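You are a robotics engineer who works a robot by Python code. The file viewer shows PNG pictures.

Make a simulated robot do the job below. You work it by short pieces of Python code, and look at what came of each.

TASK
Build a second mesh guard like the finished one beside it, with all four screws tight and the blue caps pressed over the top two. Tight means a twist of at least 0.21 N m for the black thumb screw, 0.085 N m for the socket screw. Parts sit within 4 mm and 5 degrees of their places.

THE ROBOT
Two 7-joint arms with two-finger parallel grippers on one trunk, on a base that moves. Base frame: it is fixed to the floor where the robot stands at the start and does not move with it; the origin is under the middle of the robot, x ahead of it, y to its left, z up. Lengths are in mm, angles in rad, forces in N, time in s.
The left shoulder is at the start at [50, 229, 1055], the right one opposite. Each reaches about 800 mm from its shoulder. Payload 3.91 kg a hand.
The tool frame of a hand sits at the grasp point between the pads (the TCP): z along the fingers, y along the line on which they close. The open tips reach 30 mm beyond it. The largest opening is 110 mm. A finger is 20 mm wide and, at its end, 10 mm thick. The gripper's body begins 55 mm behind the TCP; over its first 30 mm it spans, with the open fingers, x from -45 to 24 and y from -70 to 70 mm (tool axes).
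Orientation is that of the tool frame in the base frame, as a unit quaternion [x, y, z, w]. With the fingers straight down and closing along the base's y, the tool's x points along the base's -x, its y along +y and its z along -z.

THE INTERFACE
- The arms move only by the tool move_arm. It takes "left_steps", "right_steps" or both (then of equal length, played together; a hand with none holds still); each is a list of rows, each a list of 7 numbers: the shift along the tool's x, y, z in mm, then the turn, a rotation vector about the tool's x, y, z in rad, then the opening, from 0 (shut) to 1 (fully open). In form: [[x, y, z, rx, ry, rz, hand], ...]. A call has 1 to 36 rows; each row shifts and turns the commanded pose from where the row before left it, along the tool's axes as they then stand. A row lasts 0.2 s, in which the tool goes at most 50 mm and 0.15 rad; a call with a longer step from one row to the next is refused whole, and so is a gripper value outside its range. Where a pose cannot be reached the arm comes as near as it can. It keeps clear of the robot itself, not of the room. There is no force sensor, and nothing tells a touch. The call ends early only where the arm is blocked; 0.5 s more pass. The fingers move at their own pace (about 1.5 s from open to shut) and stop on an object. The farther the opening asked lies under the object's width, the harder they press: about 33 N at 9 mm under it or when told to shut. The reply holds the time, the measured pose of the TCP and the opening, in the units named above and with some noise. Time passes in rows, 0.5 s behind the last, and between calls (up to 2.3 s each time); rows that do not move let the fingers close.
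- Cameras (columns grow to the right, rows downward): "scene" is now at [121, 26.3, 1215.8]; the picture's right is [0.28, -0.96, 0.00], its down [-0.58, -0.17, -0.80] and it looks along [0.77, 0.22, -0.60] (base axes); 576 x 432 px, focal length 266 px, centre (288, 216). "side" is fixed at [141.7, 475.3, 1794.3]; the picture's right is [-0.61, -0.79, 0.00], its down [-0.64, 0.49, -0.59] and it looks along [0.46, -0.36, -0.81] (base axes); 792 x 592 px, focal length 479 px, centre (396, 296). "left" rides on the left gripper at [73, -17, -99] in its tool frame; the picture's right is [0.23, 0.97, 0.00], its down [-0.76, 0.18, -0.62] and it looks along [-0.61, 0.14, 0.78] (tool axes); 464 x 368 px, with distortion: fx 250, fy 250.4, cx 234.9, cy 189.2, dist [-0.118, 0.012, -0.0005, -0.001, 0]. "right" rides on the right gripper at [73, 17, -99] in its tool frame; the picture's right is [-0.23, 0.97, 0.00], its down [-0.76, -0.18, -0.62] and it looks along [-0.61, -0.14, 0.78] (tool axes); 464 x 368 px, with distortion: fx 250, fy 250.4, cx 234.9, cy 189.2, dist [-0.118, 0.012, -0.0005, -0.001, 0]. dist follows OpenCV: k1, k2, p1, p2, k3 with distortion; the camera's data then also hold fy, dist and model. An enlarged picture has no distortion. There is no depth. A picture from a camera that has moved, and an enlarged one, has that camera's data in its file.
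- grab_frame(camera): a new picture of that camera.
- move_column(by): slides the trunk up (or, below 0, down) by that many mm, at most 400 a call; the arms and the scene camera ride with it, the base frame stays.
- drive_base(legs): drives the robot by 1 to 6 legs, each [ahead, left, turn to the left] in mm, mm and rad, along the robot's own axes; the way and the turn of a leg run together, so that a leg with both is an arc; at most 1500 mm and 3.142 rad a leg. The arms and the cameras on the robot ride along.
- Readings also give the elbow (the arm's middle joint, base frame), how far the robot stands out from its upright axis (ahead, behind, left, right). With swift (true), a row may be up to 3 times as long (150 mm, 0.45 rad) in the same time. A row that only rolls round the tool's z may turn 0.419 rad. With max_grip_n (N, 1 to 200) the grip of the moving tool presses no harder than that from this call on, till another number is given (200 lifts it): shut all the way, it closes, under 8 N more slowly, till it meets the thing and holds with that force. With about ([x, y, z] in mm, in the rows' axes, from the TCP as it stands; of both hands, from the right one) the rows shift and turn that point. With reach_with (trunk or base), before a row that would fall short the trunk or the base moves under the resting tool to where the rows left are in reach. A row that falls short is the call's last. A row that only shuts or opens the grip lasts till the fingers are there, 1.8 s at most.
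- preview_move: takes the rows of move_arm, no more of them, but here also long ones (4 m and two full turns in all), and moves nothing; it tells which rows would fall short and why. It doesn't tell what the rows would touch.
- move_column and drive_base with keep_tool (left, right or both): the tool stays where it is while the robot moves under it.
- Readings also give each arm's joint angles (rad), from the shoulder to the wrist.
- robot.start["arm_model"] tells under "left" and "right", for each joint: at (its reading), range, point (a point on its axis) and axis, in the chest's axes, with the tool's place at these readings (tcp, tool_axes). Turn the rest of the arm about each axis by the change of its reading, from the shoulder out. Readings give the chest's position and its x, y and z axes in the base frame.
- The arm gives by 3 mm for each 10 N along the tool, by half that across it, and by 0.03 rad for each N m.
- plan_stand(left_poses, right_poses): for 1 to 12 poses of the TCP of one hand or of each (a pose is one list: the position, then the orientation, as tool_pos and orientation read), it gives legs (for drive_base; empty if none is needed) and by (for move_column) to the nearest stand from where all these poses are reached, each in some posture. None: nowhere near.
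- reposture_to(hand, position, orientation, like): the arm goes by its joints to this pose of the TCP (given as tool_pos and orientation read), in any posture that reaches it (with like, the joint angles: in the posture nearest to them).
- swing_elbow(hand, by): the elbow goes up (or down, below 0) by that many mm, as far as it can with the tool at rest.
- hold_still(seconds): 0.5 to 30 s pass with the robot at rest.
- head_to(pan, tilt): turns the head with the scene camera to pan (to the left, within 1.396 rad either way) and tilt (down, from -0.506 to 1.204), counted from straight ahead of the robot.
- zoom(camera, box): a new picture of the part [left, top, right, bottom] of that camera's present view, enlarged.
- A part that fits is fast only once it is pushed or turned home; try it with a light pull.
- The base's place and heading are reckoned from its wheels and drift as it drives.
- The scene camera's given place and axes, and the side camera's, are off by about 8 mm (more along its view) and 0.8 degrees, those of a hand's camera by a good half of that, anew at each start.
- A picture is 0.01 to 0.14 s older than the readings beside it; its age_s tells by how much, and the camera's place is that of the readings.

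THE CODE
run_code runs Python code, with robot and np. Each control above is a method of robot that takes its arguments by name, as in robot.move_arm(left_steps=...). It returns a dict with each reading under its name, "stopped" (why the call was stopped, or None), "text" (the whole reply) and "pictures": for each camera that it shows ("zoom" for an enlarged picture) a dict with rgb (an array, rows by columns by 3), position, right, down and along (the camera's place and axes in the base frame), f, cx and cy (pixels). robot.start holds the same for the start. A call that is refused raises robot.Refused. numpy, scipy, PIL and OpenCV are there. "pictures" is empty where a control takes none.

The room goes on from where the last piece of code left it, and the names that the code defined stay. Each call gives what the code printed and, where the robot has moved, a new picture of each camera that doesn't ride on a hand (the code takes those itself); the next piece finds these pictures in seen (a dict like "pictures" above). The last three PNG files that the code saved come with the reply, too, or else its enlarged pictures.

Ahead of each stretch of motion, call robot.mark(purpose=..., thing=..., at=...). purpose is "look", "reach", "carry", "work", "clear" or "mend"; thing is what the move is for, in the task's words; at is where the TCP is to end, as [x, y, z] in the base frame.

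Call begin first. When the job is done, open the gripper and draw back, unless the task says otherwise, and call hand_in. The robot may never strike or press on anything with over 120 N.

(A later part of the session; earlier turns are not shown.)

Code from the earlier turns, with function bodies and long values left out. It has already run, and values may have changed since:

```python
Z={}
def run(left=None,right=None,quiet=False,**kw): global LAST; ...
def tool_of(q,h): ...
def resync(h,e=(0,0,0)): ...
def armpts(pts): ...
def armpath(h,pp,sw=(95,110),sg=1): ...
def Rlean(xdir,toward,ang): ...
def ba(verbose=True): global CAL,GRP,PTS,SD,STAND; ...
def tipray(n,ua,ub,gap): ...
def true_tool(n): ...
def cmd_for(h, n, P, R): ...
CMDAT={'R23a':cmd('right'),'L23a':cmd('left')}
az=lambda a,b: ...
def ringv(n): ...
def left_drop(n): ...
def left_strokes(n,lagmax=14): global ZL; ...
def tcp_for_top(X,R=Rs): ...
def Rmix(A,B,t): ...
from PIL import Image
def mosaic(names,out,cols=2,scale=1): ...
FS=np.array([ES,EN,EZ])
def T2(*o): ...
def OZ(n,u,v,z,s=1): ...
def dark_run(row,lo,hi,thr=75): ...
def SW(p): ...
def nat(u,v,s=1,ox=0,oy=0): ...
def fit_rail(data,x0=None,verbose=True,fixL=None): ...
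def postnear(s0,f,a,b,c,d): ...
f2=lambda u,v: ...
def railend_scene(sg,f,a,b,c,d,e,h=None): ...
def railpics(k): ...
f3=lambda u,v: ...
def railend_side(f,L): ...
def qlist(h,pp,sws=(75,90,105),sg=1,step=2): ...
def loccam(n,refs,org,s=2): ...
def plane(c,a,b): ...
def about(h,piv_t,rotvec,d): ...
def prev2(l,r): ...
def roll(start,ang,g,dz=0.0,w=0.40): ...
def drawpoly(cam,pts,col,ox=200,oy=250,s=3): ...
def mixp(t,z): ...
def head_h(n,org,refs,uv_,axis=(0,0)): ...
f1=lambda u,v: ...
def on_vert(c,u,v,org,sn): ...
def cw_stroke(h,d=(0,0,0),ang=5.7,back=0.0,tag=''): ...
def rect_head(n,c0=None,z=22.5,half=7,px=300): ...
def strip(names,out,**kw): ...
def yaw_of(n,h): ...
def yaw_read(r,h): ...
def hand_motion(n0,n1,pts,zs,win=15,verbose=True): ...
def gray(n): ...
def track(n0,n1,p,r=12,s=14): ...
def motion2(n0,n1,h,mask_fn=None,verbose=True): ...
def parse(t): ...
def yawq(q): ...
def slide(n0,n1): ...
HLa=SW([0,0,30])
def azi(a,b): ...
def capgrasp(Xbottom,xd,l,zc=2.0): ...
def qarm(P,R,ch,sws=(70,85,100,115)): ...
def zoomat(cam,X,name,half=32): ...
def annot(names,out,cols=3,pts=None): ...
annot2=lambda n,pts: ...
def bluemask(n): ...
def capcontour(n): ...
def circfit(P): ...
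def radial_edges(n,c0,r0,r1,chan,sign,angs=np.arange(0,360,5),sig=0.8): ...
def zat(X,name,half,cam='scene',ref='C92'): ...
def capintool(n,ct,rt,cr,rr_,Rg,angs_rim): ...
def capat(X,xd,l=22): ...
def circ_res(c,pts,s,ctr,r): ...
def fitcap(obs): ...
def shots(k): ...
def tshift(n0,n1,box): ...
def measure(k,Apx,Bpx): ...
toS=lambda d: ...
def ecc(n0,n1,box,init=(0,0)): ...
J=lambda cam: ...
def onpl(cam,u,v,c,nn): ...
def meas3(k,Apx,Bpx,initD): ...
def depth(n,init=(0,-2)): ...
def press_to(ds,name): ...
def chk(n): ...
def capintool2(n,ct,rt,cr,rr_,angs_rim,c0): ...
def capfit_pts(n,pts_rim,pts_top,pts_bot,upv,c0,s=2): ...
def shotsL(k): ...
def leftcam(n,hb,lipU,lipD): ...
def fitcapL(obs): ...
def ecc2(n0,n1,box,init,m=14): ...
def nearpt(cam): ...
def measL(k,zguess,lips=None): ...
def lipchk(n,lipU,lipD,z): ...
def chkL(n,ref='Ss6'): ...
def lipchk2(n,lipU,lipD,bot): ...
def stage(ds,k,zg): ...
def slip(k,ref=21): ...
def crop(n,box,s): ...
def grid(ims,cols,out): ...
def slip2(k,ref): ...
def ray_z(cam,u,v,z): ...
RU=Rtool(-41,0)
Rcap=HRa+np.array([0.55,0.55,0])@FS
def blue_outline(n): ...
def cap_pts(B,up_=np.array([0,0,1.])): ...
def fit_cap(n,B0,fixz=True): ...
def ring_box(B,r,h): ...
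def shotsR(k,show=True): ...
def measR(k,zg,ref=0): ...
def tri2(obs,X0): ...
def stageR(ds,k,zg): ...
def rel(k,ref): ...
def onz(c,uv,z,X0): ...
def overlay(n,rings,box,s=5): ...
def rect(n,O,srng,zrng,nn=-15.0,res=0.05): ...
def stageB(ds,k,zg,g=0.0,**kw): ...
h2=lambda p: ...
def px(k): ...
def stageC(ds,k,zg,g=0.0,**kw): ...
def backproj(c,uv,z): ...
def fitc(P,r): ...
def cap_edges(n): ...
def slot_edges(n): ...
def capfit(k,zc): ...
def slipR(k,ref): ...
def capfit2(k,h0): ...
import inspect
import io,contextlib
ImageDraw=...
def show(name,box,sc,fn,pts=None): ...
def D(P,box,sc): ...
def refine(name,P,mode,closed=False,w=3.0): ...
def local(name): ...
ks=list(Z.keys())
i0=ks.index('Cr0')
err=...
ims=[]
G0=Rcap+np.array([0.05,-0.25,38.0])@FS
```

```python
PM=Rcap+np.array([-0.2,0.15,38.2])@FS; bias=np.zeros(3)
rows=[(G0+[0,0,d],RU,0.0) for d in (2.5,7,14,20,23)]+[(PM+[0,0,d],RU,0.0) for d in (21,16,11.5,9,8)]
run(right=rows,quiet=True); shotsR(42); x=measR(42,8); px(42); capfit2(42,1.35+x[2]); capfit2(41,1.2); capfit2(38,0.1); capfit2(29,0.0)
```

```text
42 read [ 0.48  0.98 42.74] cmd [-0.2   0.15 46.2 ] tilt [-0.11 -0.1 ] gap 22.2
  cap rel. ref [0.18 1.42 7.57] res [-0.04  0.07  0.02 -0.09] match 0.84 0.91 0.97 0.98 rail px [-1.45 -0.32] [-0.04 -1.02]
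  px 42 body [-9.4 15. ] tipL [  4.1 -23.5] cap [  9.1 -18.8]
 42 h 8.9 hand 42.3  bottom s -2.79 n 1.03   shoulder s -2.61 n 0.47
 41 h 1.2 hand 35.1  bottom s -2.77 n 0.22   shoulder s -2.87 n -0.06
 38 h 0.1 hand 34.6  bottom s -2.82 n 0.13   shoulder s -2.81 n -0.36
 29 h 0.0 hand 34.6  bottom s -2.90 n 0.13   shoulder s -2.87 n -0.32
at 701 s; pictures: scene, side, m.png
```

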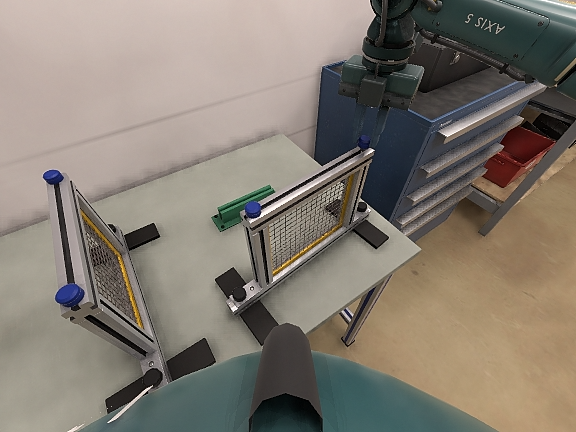

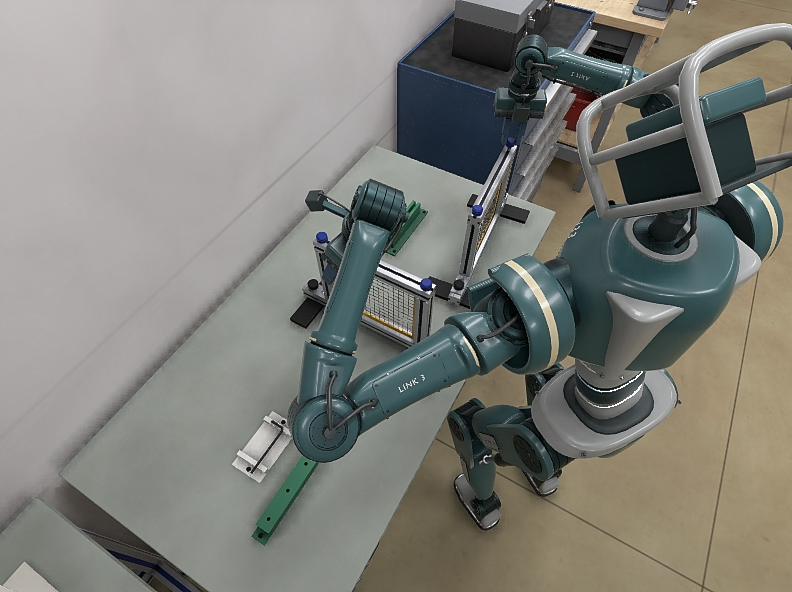

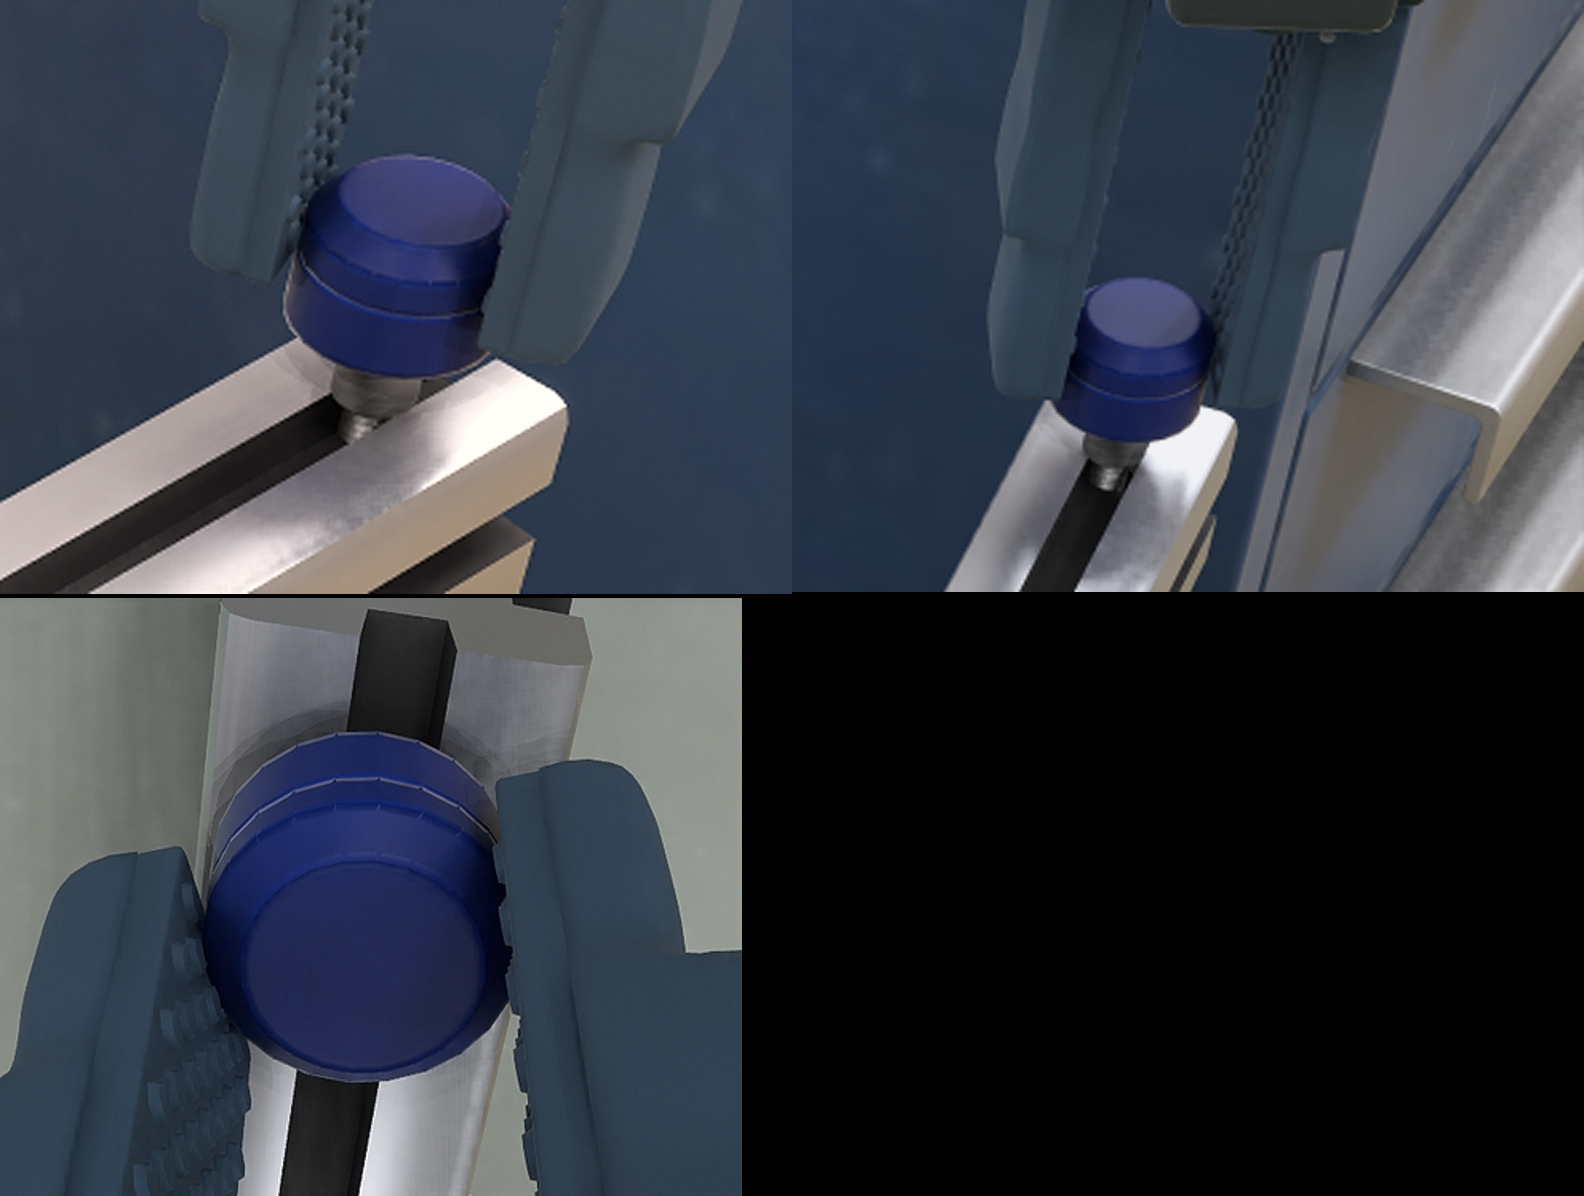

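```python
PM=PM+np.array([-0.22,-0.55,0])@FS
x=stageC([7.7,7.3,7.1],43,6.7); capfit2(43,1.35+x[2])
```

```text
43 read [-0.33 -0.28 42.41] cmd [-0.42 -0.4  45.3 ] tilt [-0.14 -0.07] gap 22.2
  cap rel. ref [-0.73  0.62  6.94] res [-0.05  0.1   0.03 -0.12] match 0.85 0.91 0.98 0.97 rail px [-1.77  0.05] [-0.05 -1.04]
  px 43 body [-4.8  8.9] tipL [  5.6 -23.5] cap [11.2 -9.9]
 43 h 8.3 hand 42.1  bottom s -3.33 n 0.27   shoulder s -3.38 n -0.16
at 702 s; pictures: scene, side, m.png
```

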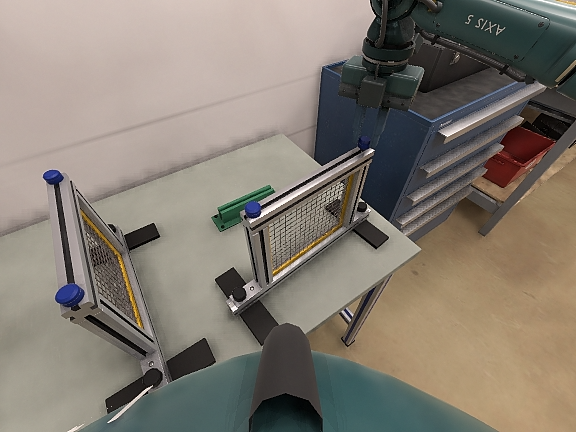

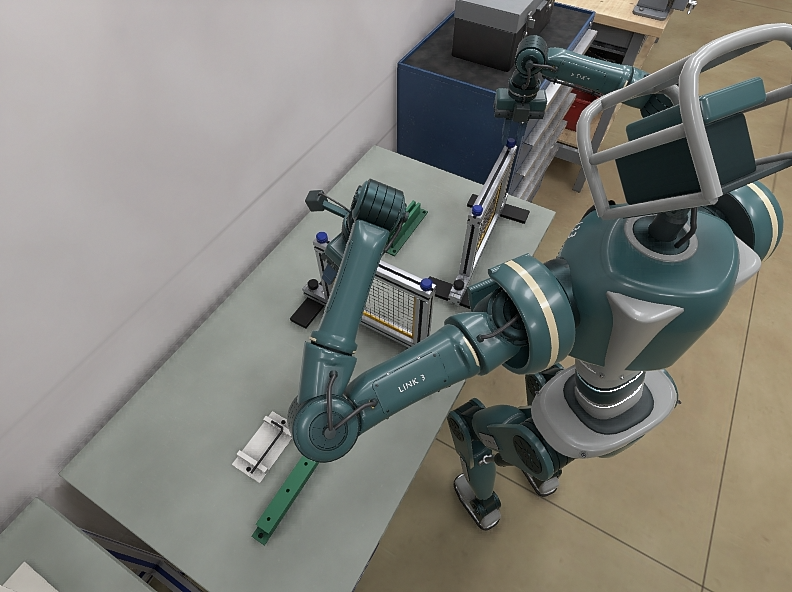

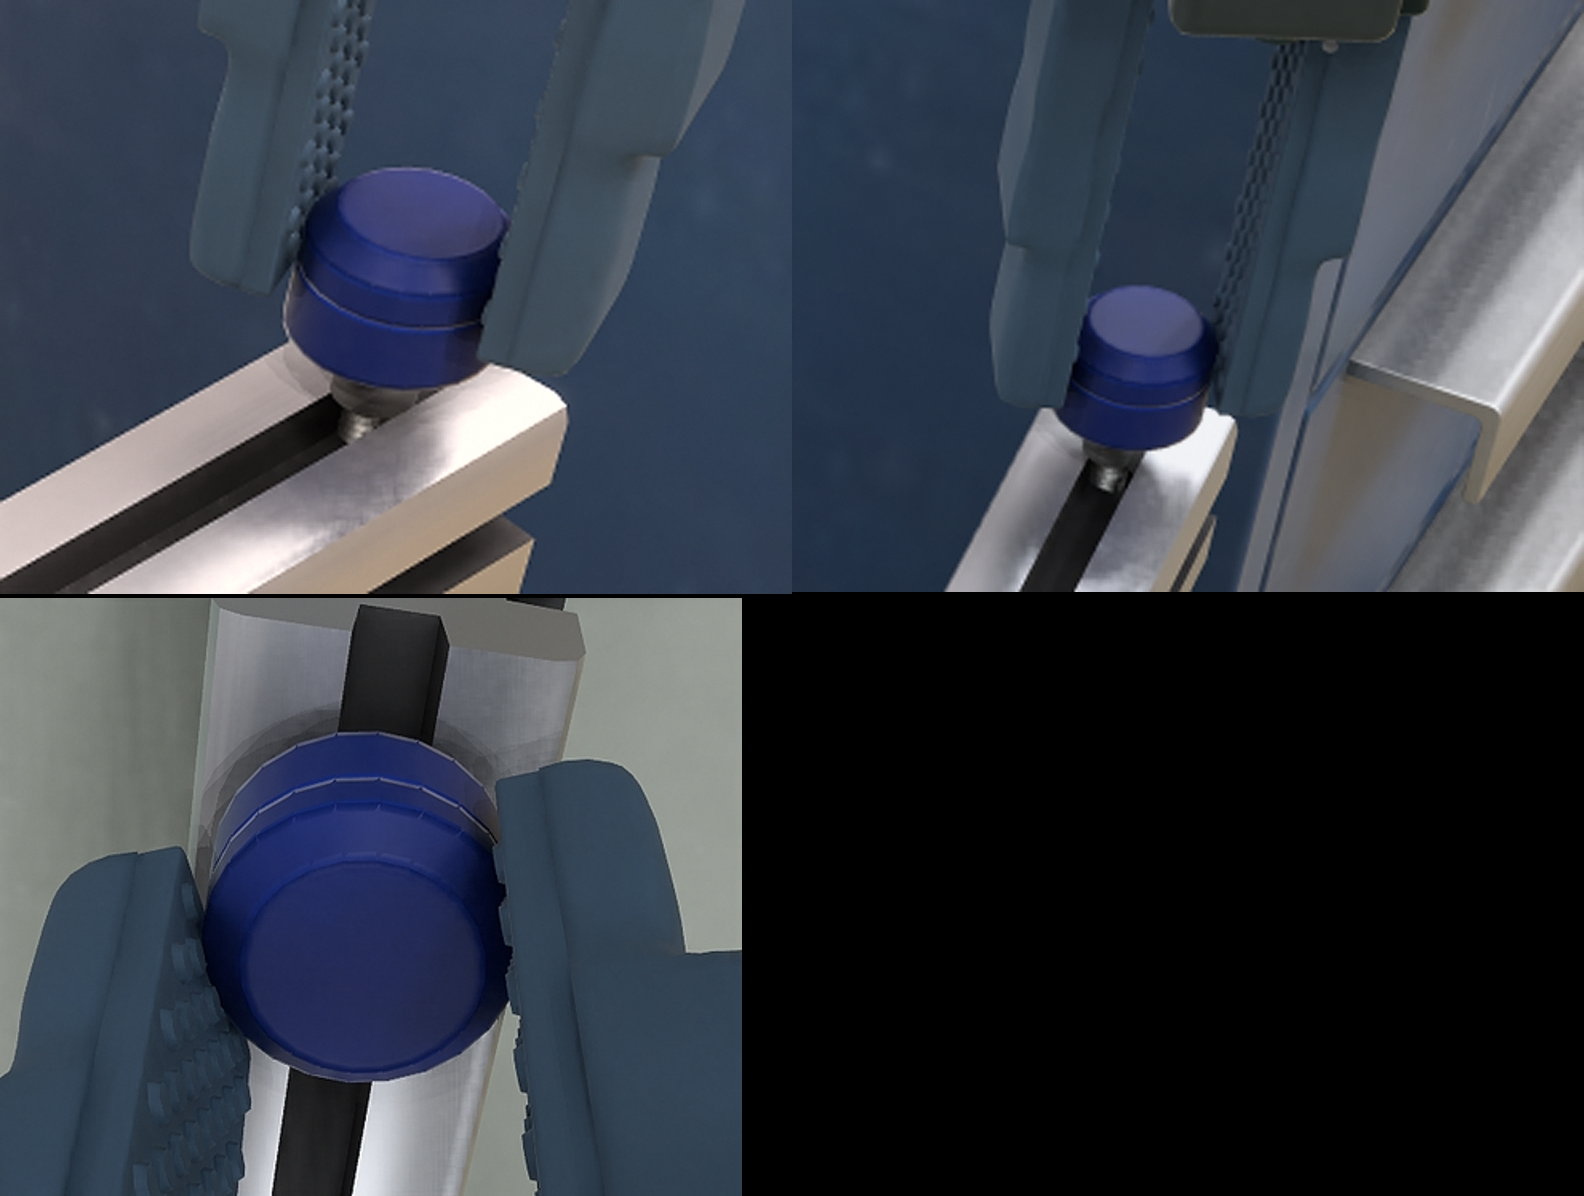

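```python
robot.mark(purpose='work',thing='press the blue cap home over the right socket screw',at=[float(v) for v in PM+[0,0,-3]])
PM=PM+np.array([0.1,0.0,0])@FS
x=stageC([6.2,5.0,3.8,2.8,2.2],44,2.1); capfit2(44,1.35+x[2])
```

```text
44 read [-0.98 -0.57 38.05] cmd [-0.32 -0.4  40.4 ] tilt [-0.18 -0.1 ] gap 22.2
  cap rel. ref [-0.61  0.68  2.4 ] res [-0.05  0.1   0.03 -0.12] match 0.86 0.91 0.98 0.99 rail px [-1.86  0.  ] [-0.05 -1.05]
  px 44 body [  0.9 -13.9] tipL [ -0.9 -13.8] cap [ -2.7 -12.2]
 44 h 3.8 hand 37.6  bottom s -3.34 n 0.31   shoulder s -3.42 n -0.00
at 703 s; pictures: scene, side, m.png
```

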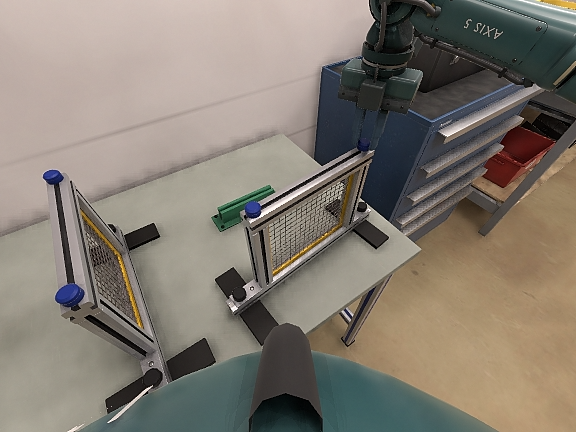

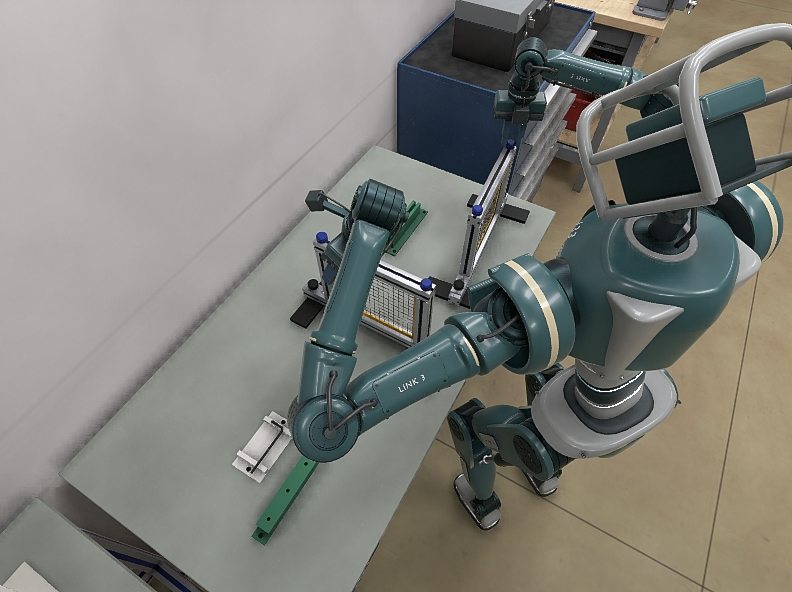

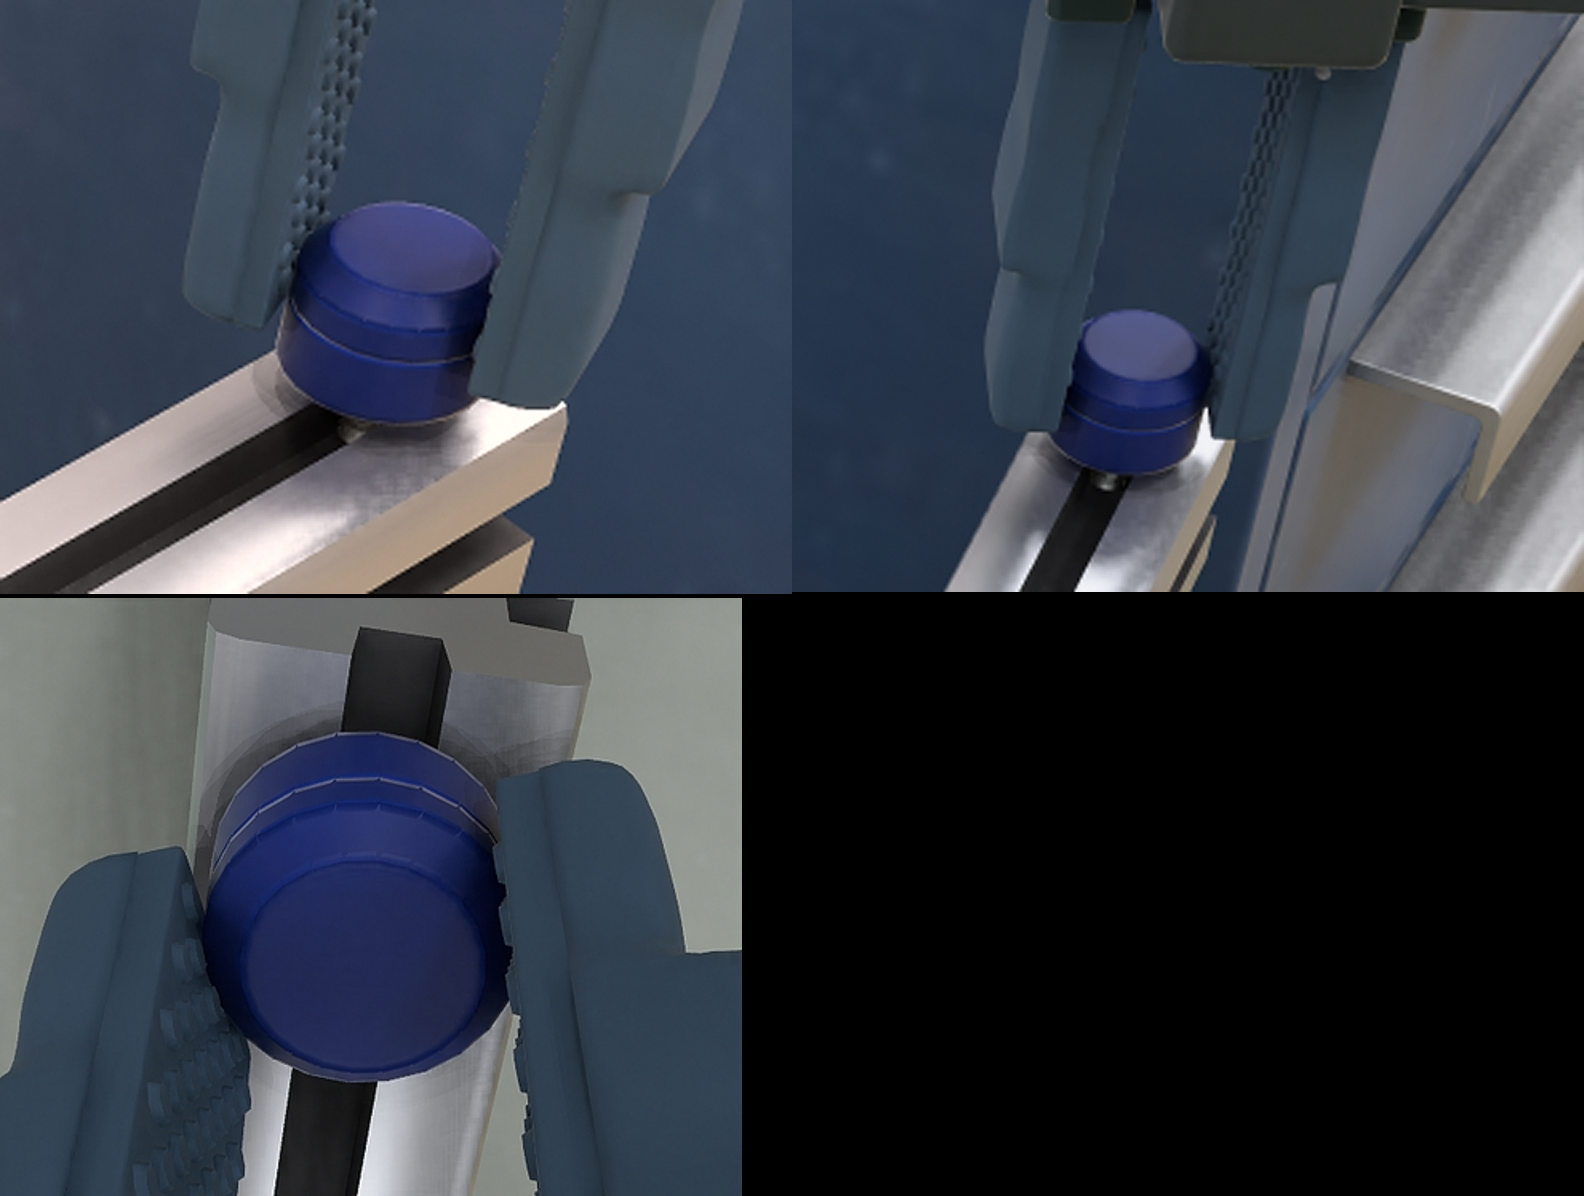

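```python
bias=np.array([0.0,0.11,0])@FS
x=stageC([1.4,0.6,-0.3,-1.4,-2.8,-4.4],45,0.3); capfit2(45,1.35+x[2])
```

```text
45 read [-0.48 -0.47 35.75] cmd [-0.32  0.08 33.8 ] tilt [-0.32 -0.24] gap 22.2
  cap rel. ref [-0.19  0.23  0.51] res [-0.04  0.09  0.02 -0.11] match 0.86 0.93 0.98 0.99 rail px [-3.59  0.3 ] [-0.07 -1.09]
  px 45 body [ 2.4 -1.1] tipL [ 0.2 -4.9] cap [-1.5 -2.9]
 45 h 1.9 hand 35.9  bottom s -2.89 n -0.06   shoulder s -3.05 n -0.34
at 704 s; pictures: scene, side, m.png
```

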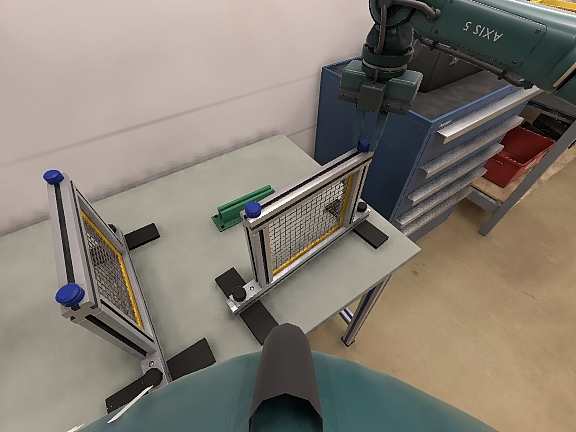

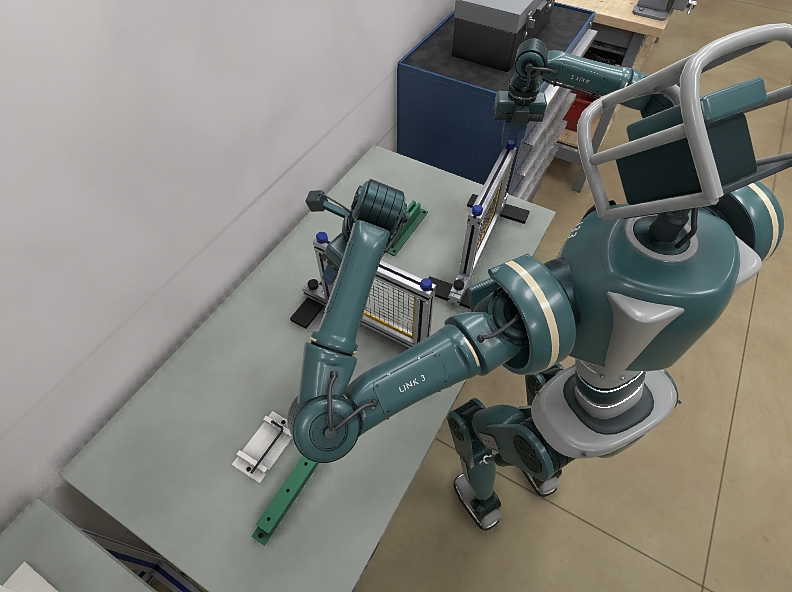

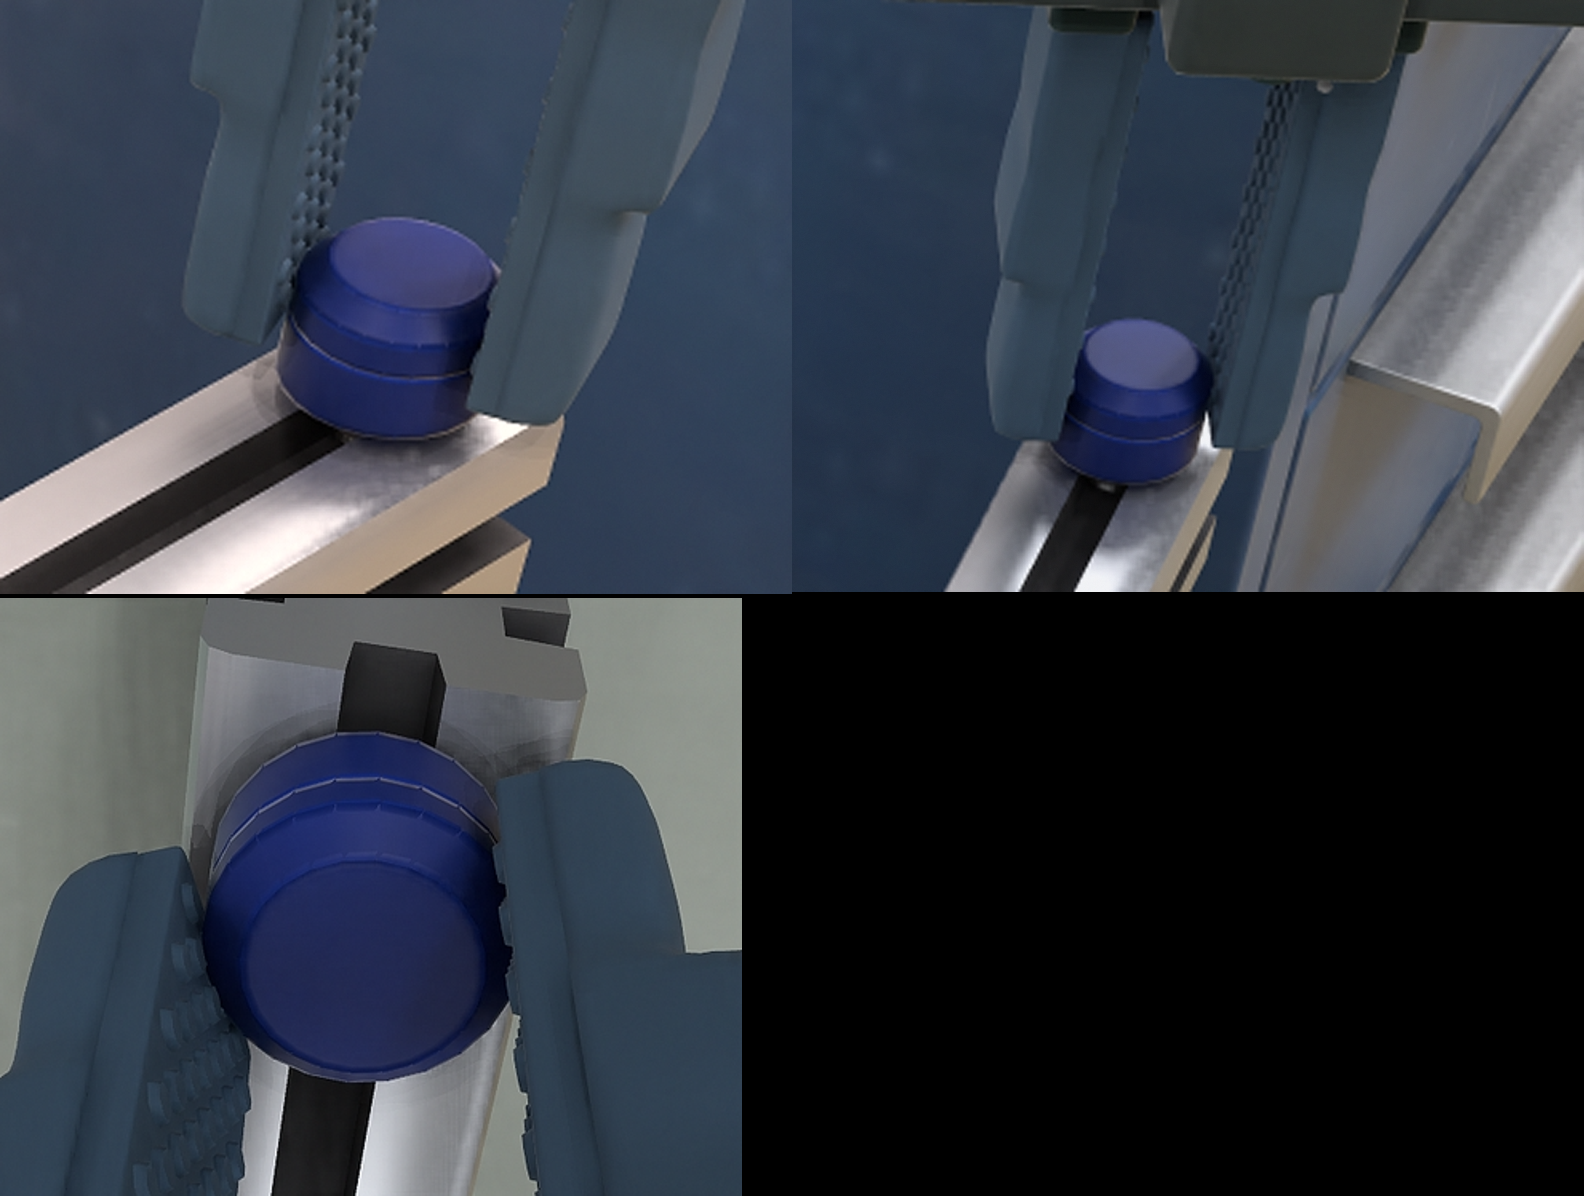

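```python
PM=PM+np.array([-0.1,0.4,0])@FS
x=stageC([-5.6,-7,-8.4,-9.6],46,0.3); capfit2(46,1.35+x[2]); slipR(46,44)
```

```text
46 read [ 0.02 -1.61 36.15] cmd [-0.42  1.06 28.6 ] tilt [-0.44 -0.48] gap 22.2
  cap rel. ref [-0.25  0.1   0.42] res [-0.02  0.05  0.01 -0.06] match 0.89 0.94 0.98 0.99 rail px [-4.97  0.1 ] [-0.09 -1.13]
  px 46 body [4.1 2.2] tipL [ 0.4 -4.2] cap [-0.8 -2.3]
 46 h 1.8 hand 35.8  bottom s -2.91 n -0.14   shoulder s -2.99 n -0.51
  slip px (array([0.25, 0.16]), 0.96) (array([-1.  ,  0.18]), 0.94)
at 705 s; pictures: scene, side, m.png
```

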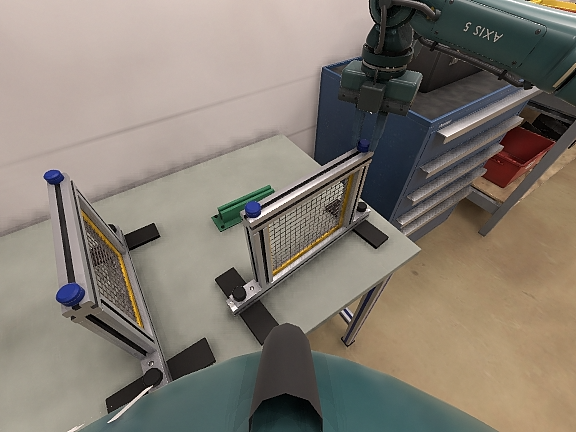

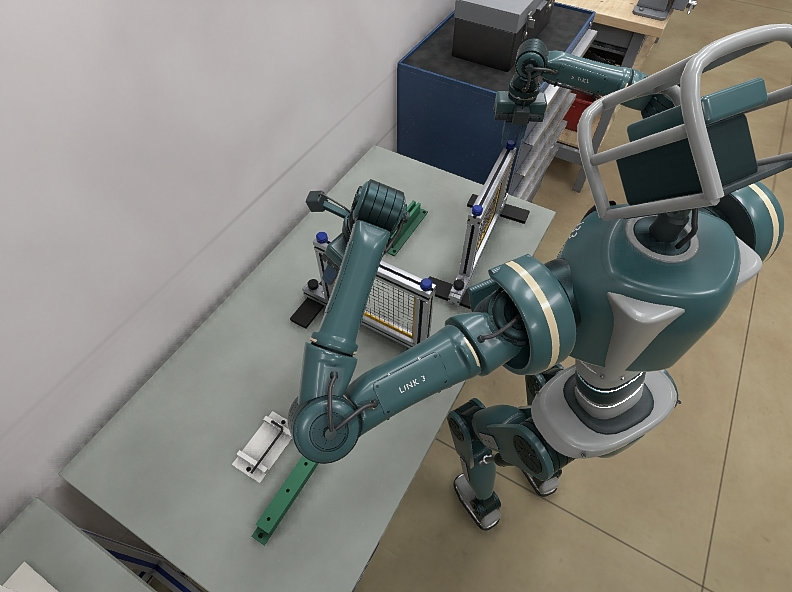

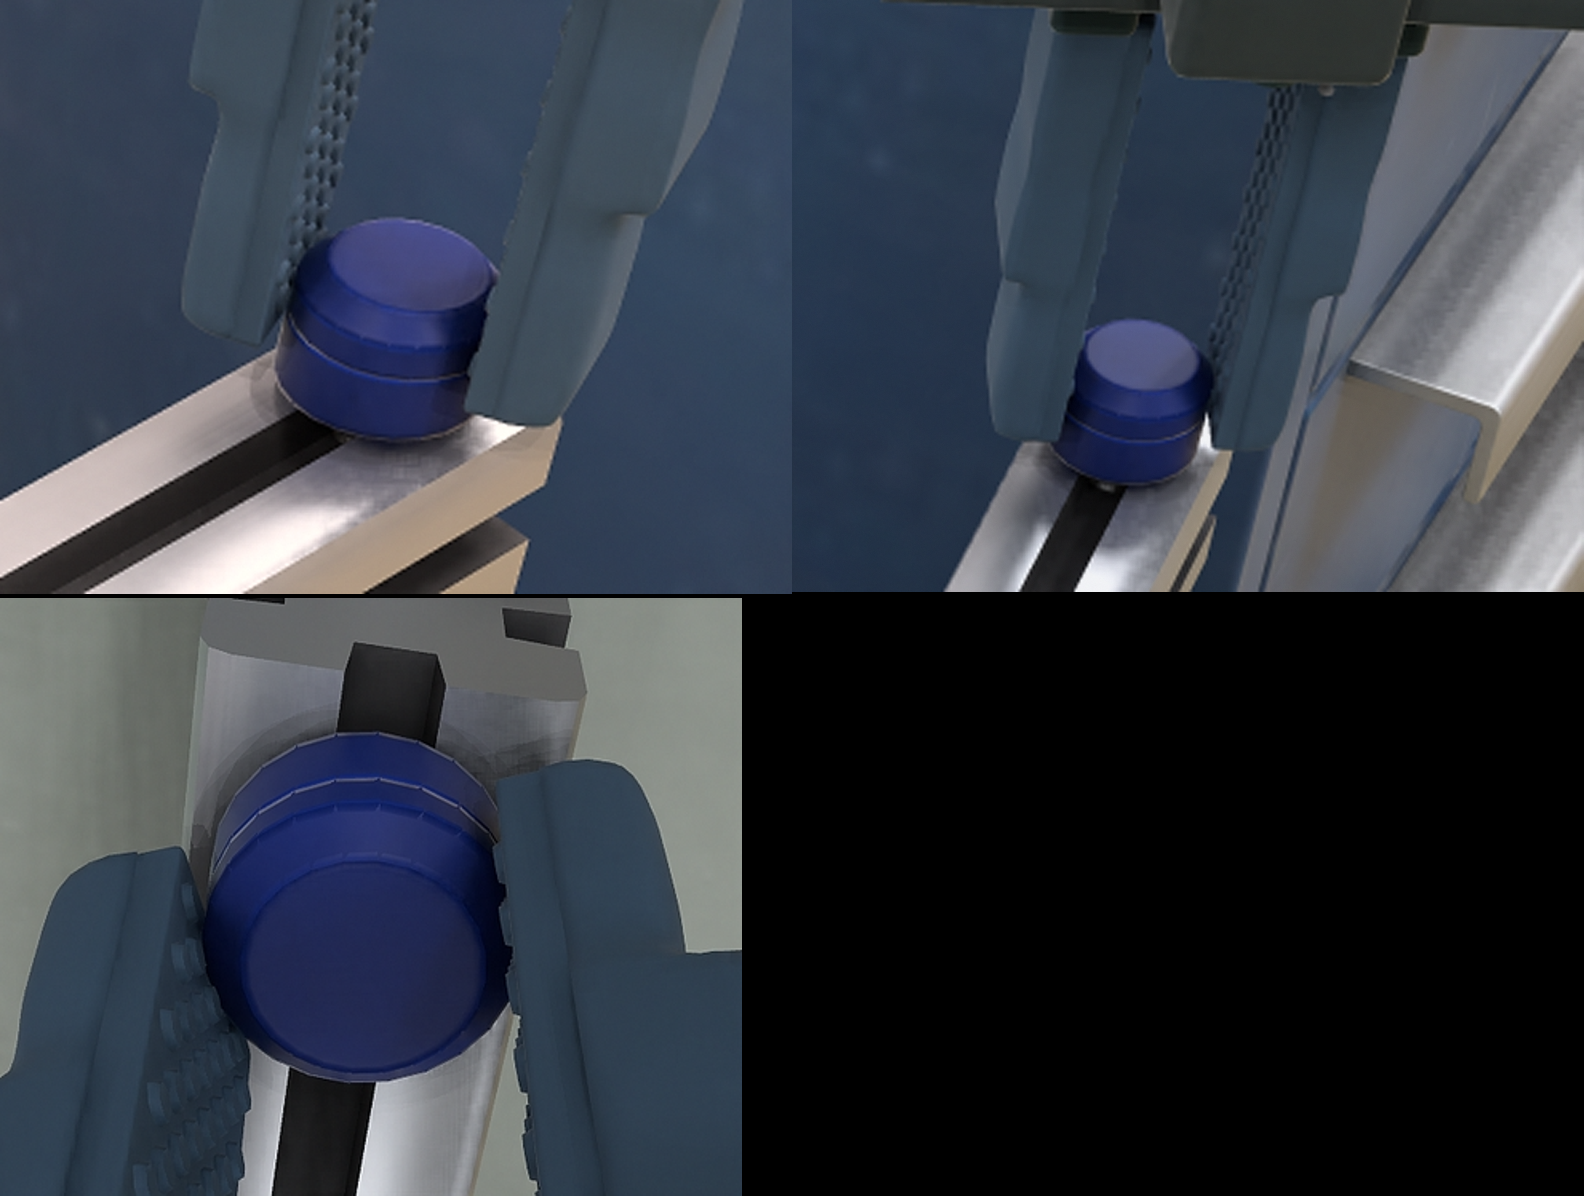

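```python
PM=PM+np.array([-0.1,0.6,0])@FS
x=stageC([-10.4,-11.4,-12.3],47,-1.0); capfit2(47,1.35+x[2]); slipR(47,44)
```

```text
47 read [-1.51 -1.04 34.74] cmd [-0.52  1.95 25.9 ] tilt [-0.55 -0.35] gap 22.2
  cap rel. ref [ 0.2  -0.16  0.19] res [-0.05  0.09  0.02 -0.11] match 0.86 0.94 0.99 0.97 rail px [-7.96 -0.06] [-0.19 -1.36]
  px 47 body [ 2. 12.] tipL [-1.3  4.4] cap [ 1.3 -2.2]
 47 h 1.5 hand 34.2  bottom s -2.88 n -0.12   shoulder s -3.03 n -0.44
  slip px (array([1.17, 4.64]), 0.89) (array([-2.3 ,  6.95]), 0.87)
at 706 s; pictures: scene, side, m.png
```

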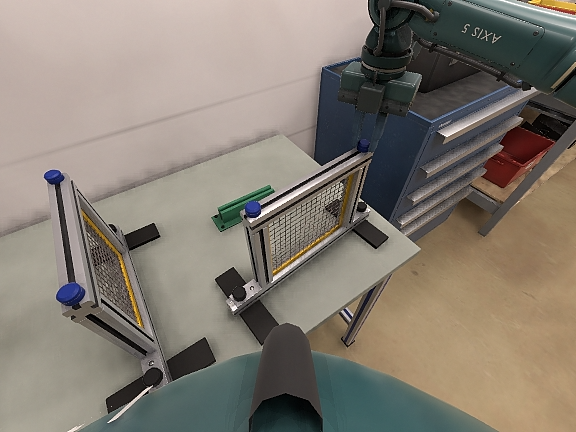

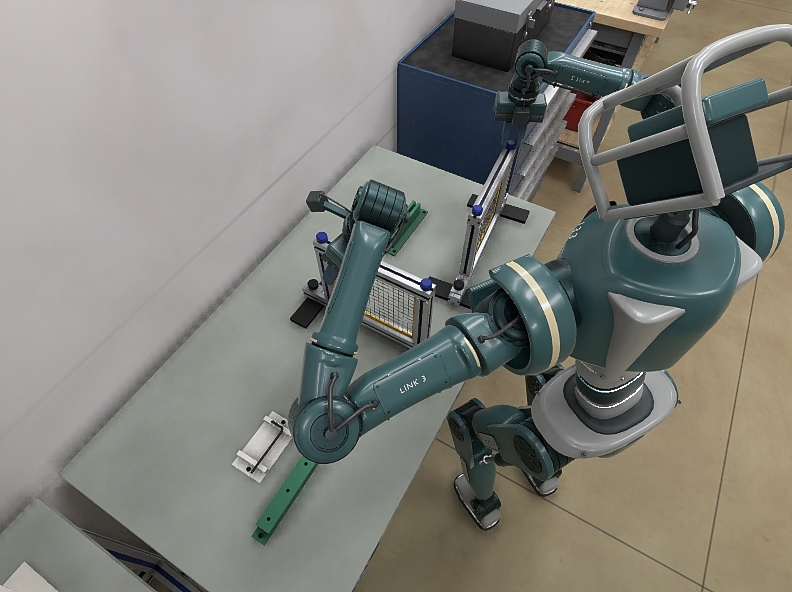

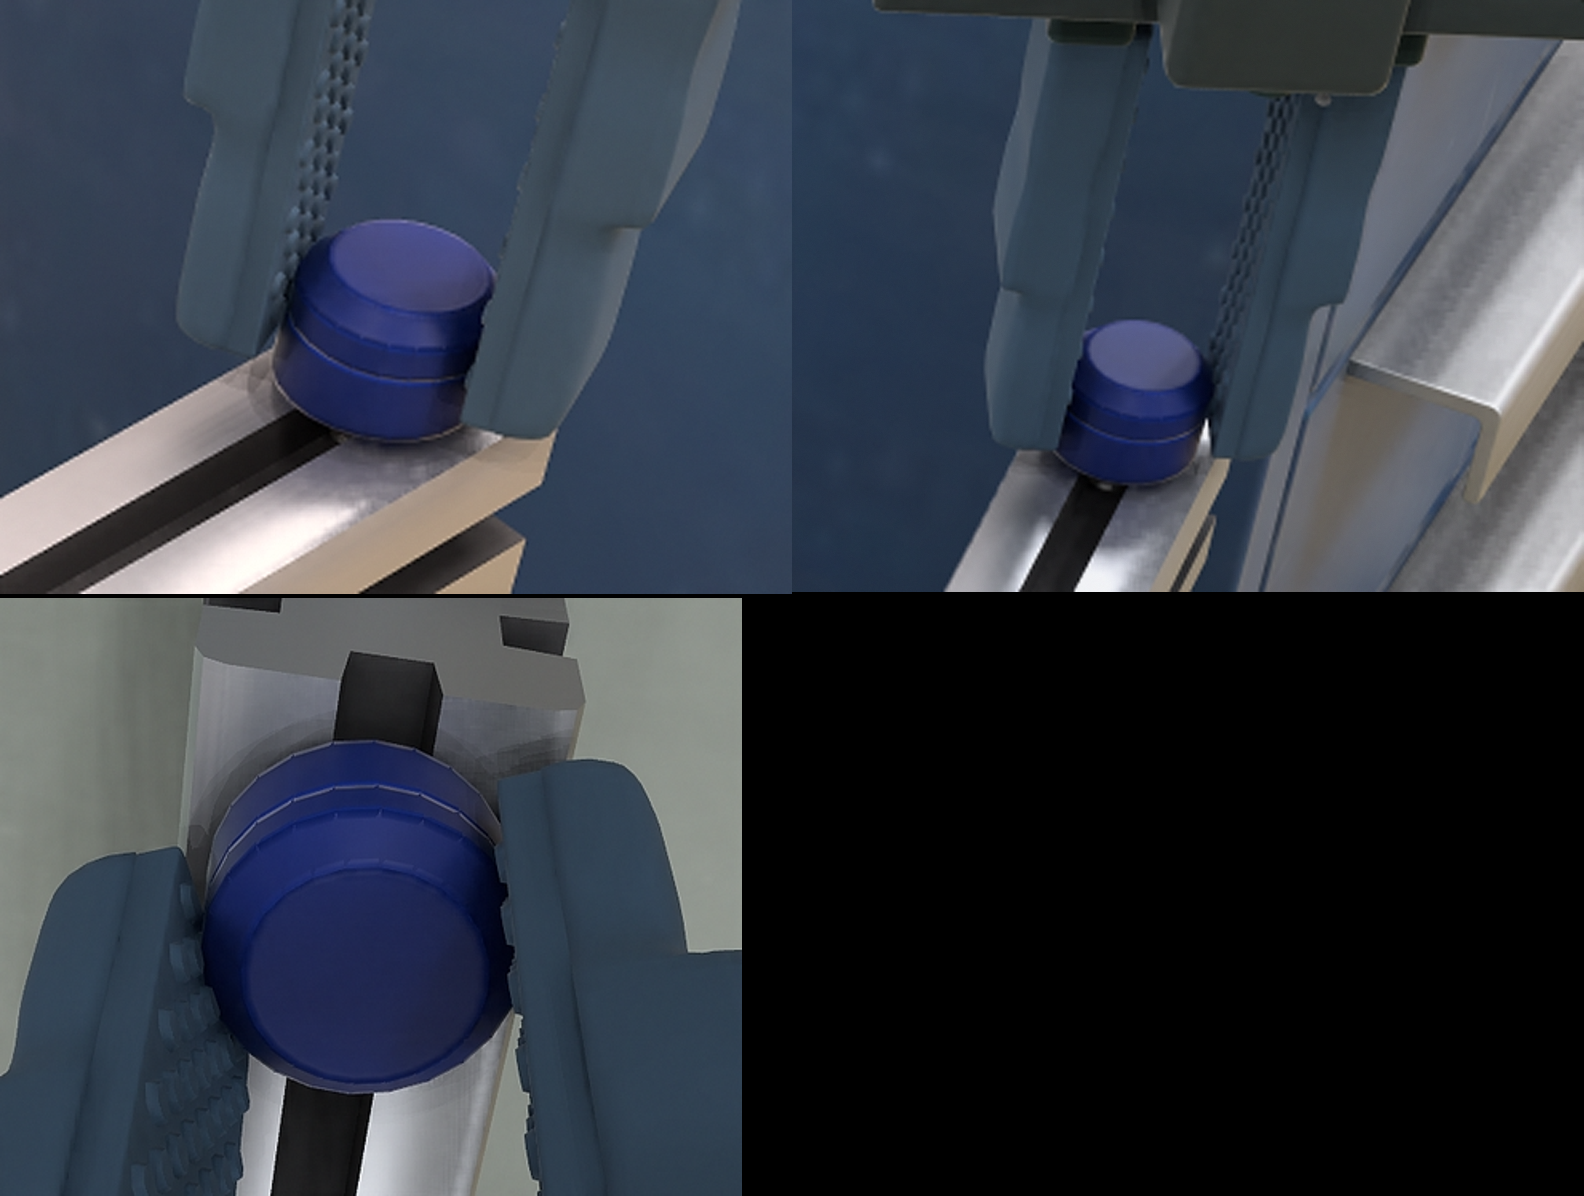

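```python
PM=PM+np.array([-0.1,0.6,0])@FS
x=stageC([-12.9,-13.9],48,-1.0); capfit2(48,1.35+x[2]); slipR(48,44)
```

```text
48 read [-0.13 -1.93 31.79] cmd [-0.62  2.73 24.3 ] tilt [-0.35 -0.31] gap 22.2
  cap rel. ref [0.83 0.27 0.33] res [-0.09  0.17  0.04 -0.2 ] match 0.72 0.81 0.98 0.97 rail px [-8.05 -0.15] [ 0.12 -1.52]
  px 48 body [-1.2 17. ] tipL [-3.4 10.1] cap [ 0.  -5.5]
 48 h 1.7 hand 33.1  bottom s -2.77 n -0.02   shoulder s -3.04 n -0.23
  slip px (array([0.22, 8.02]), 0.87) (array([-1.68, 13.72]), 0.87)
at 707 s; pictures: scene, side, m.png
```

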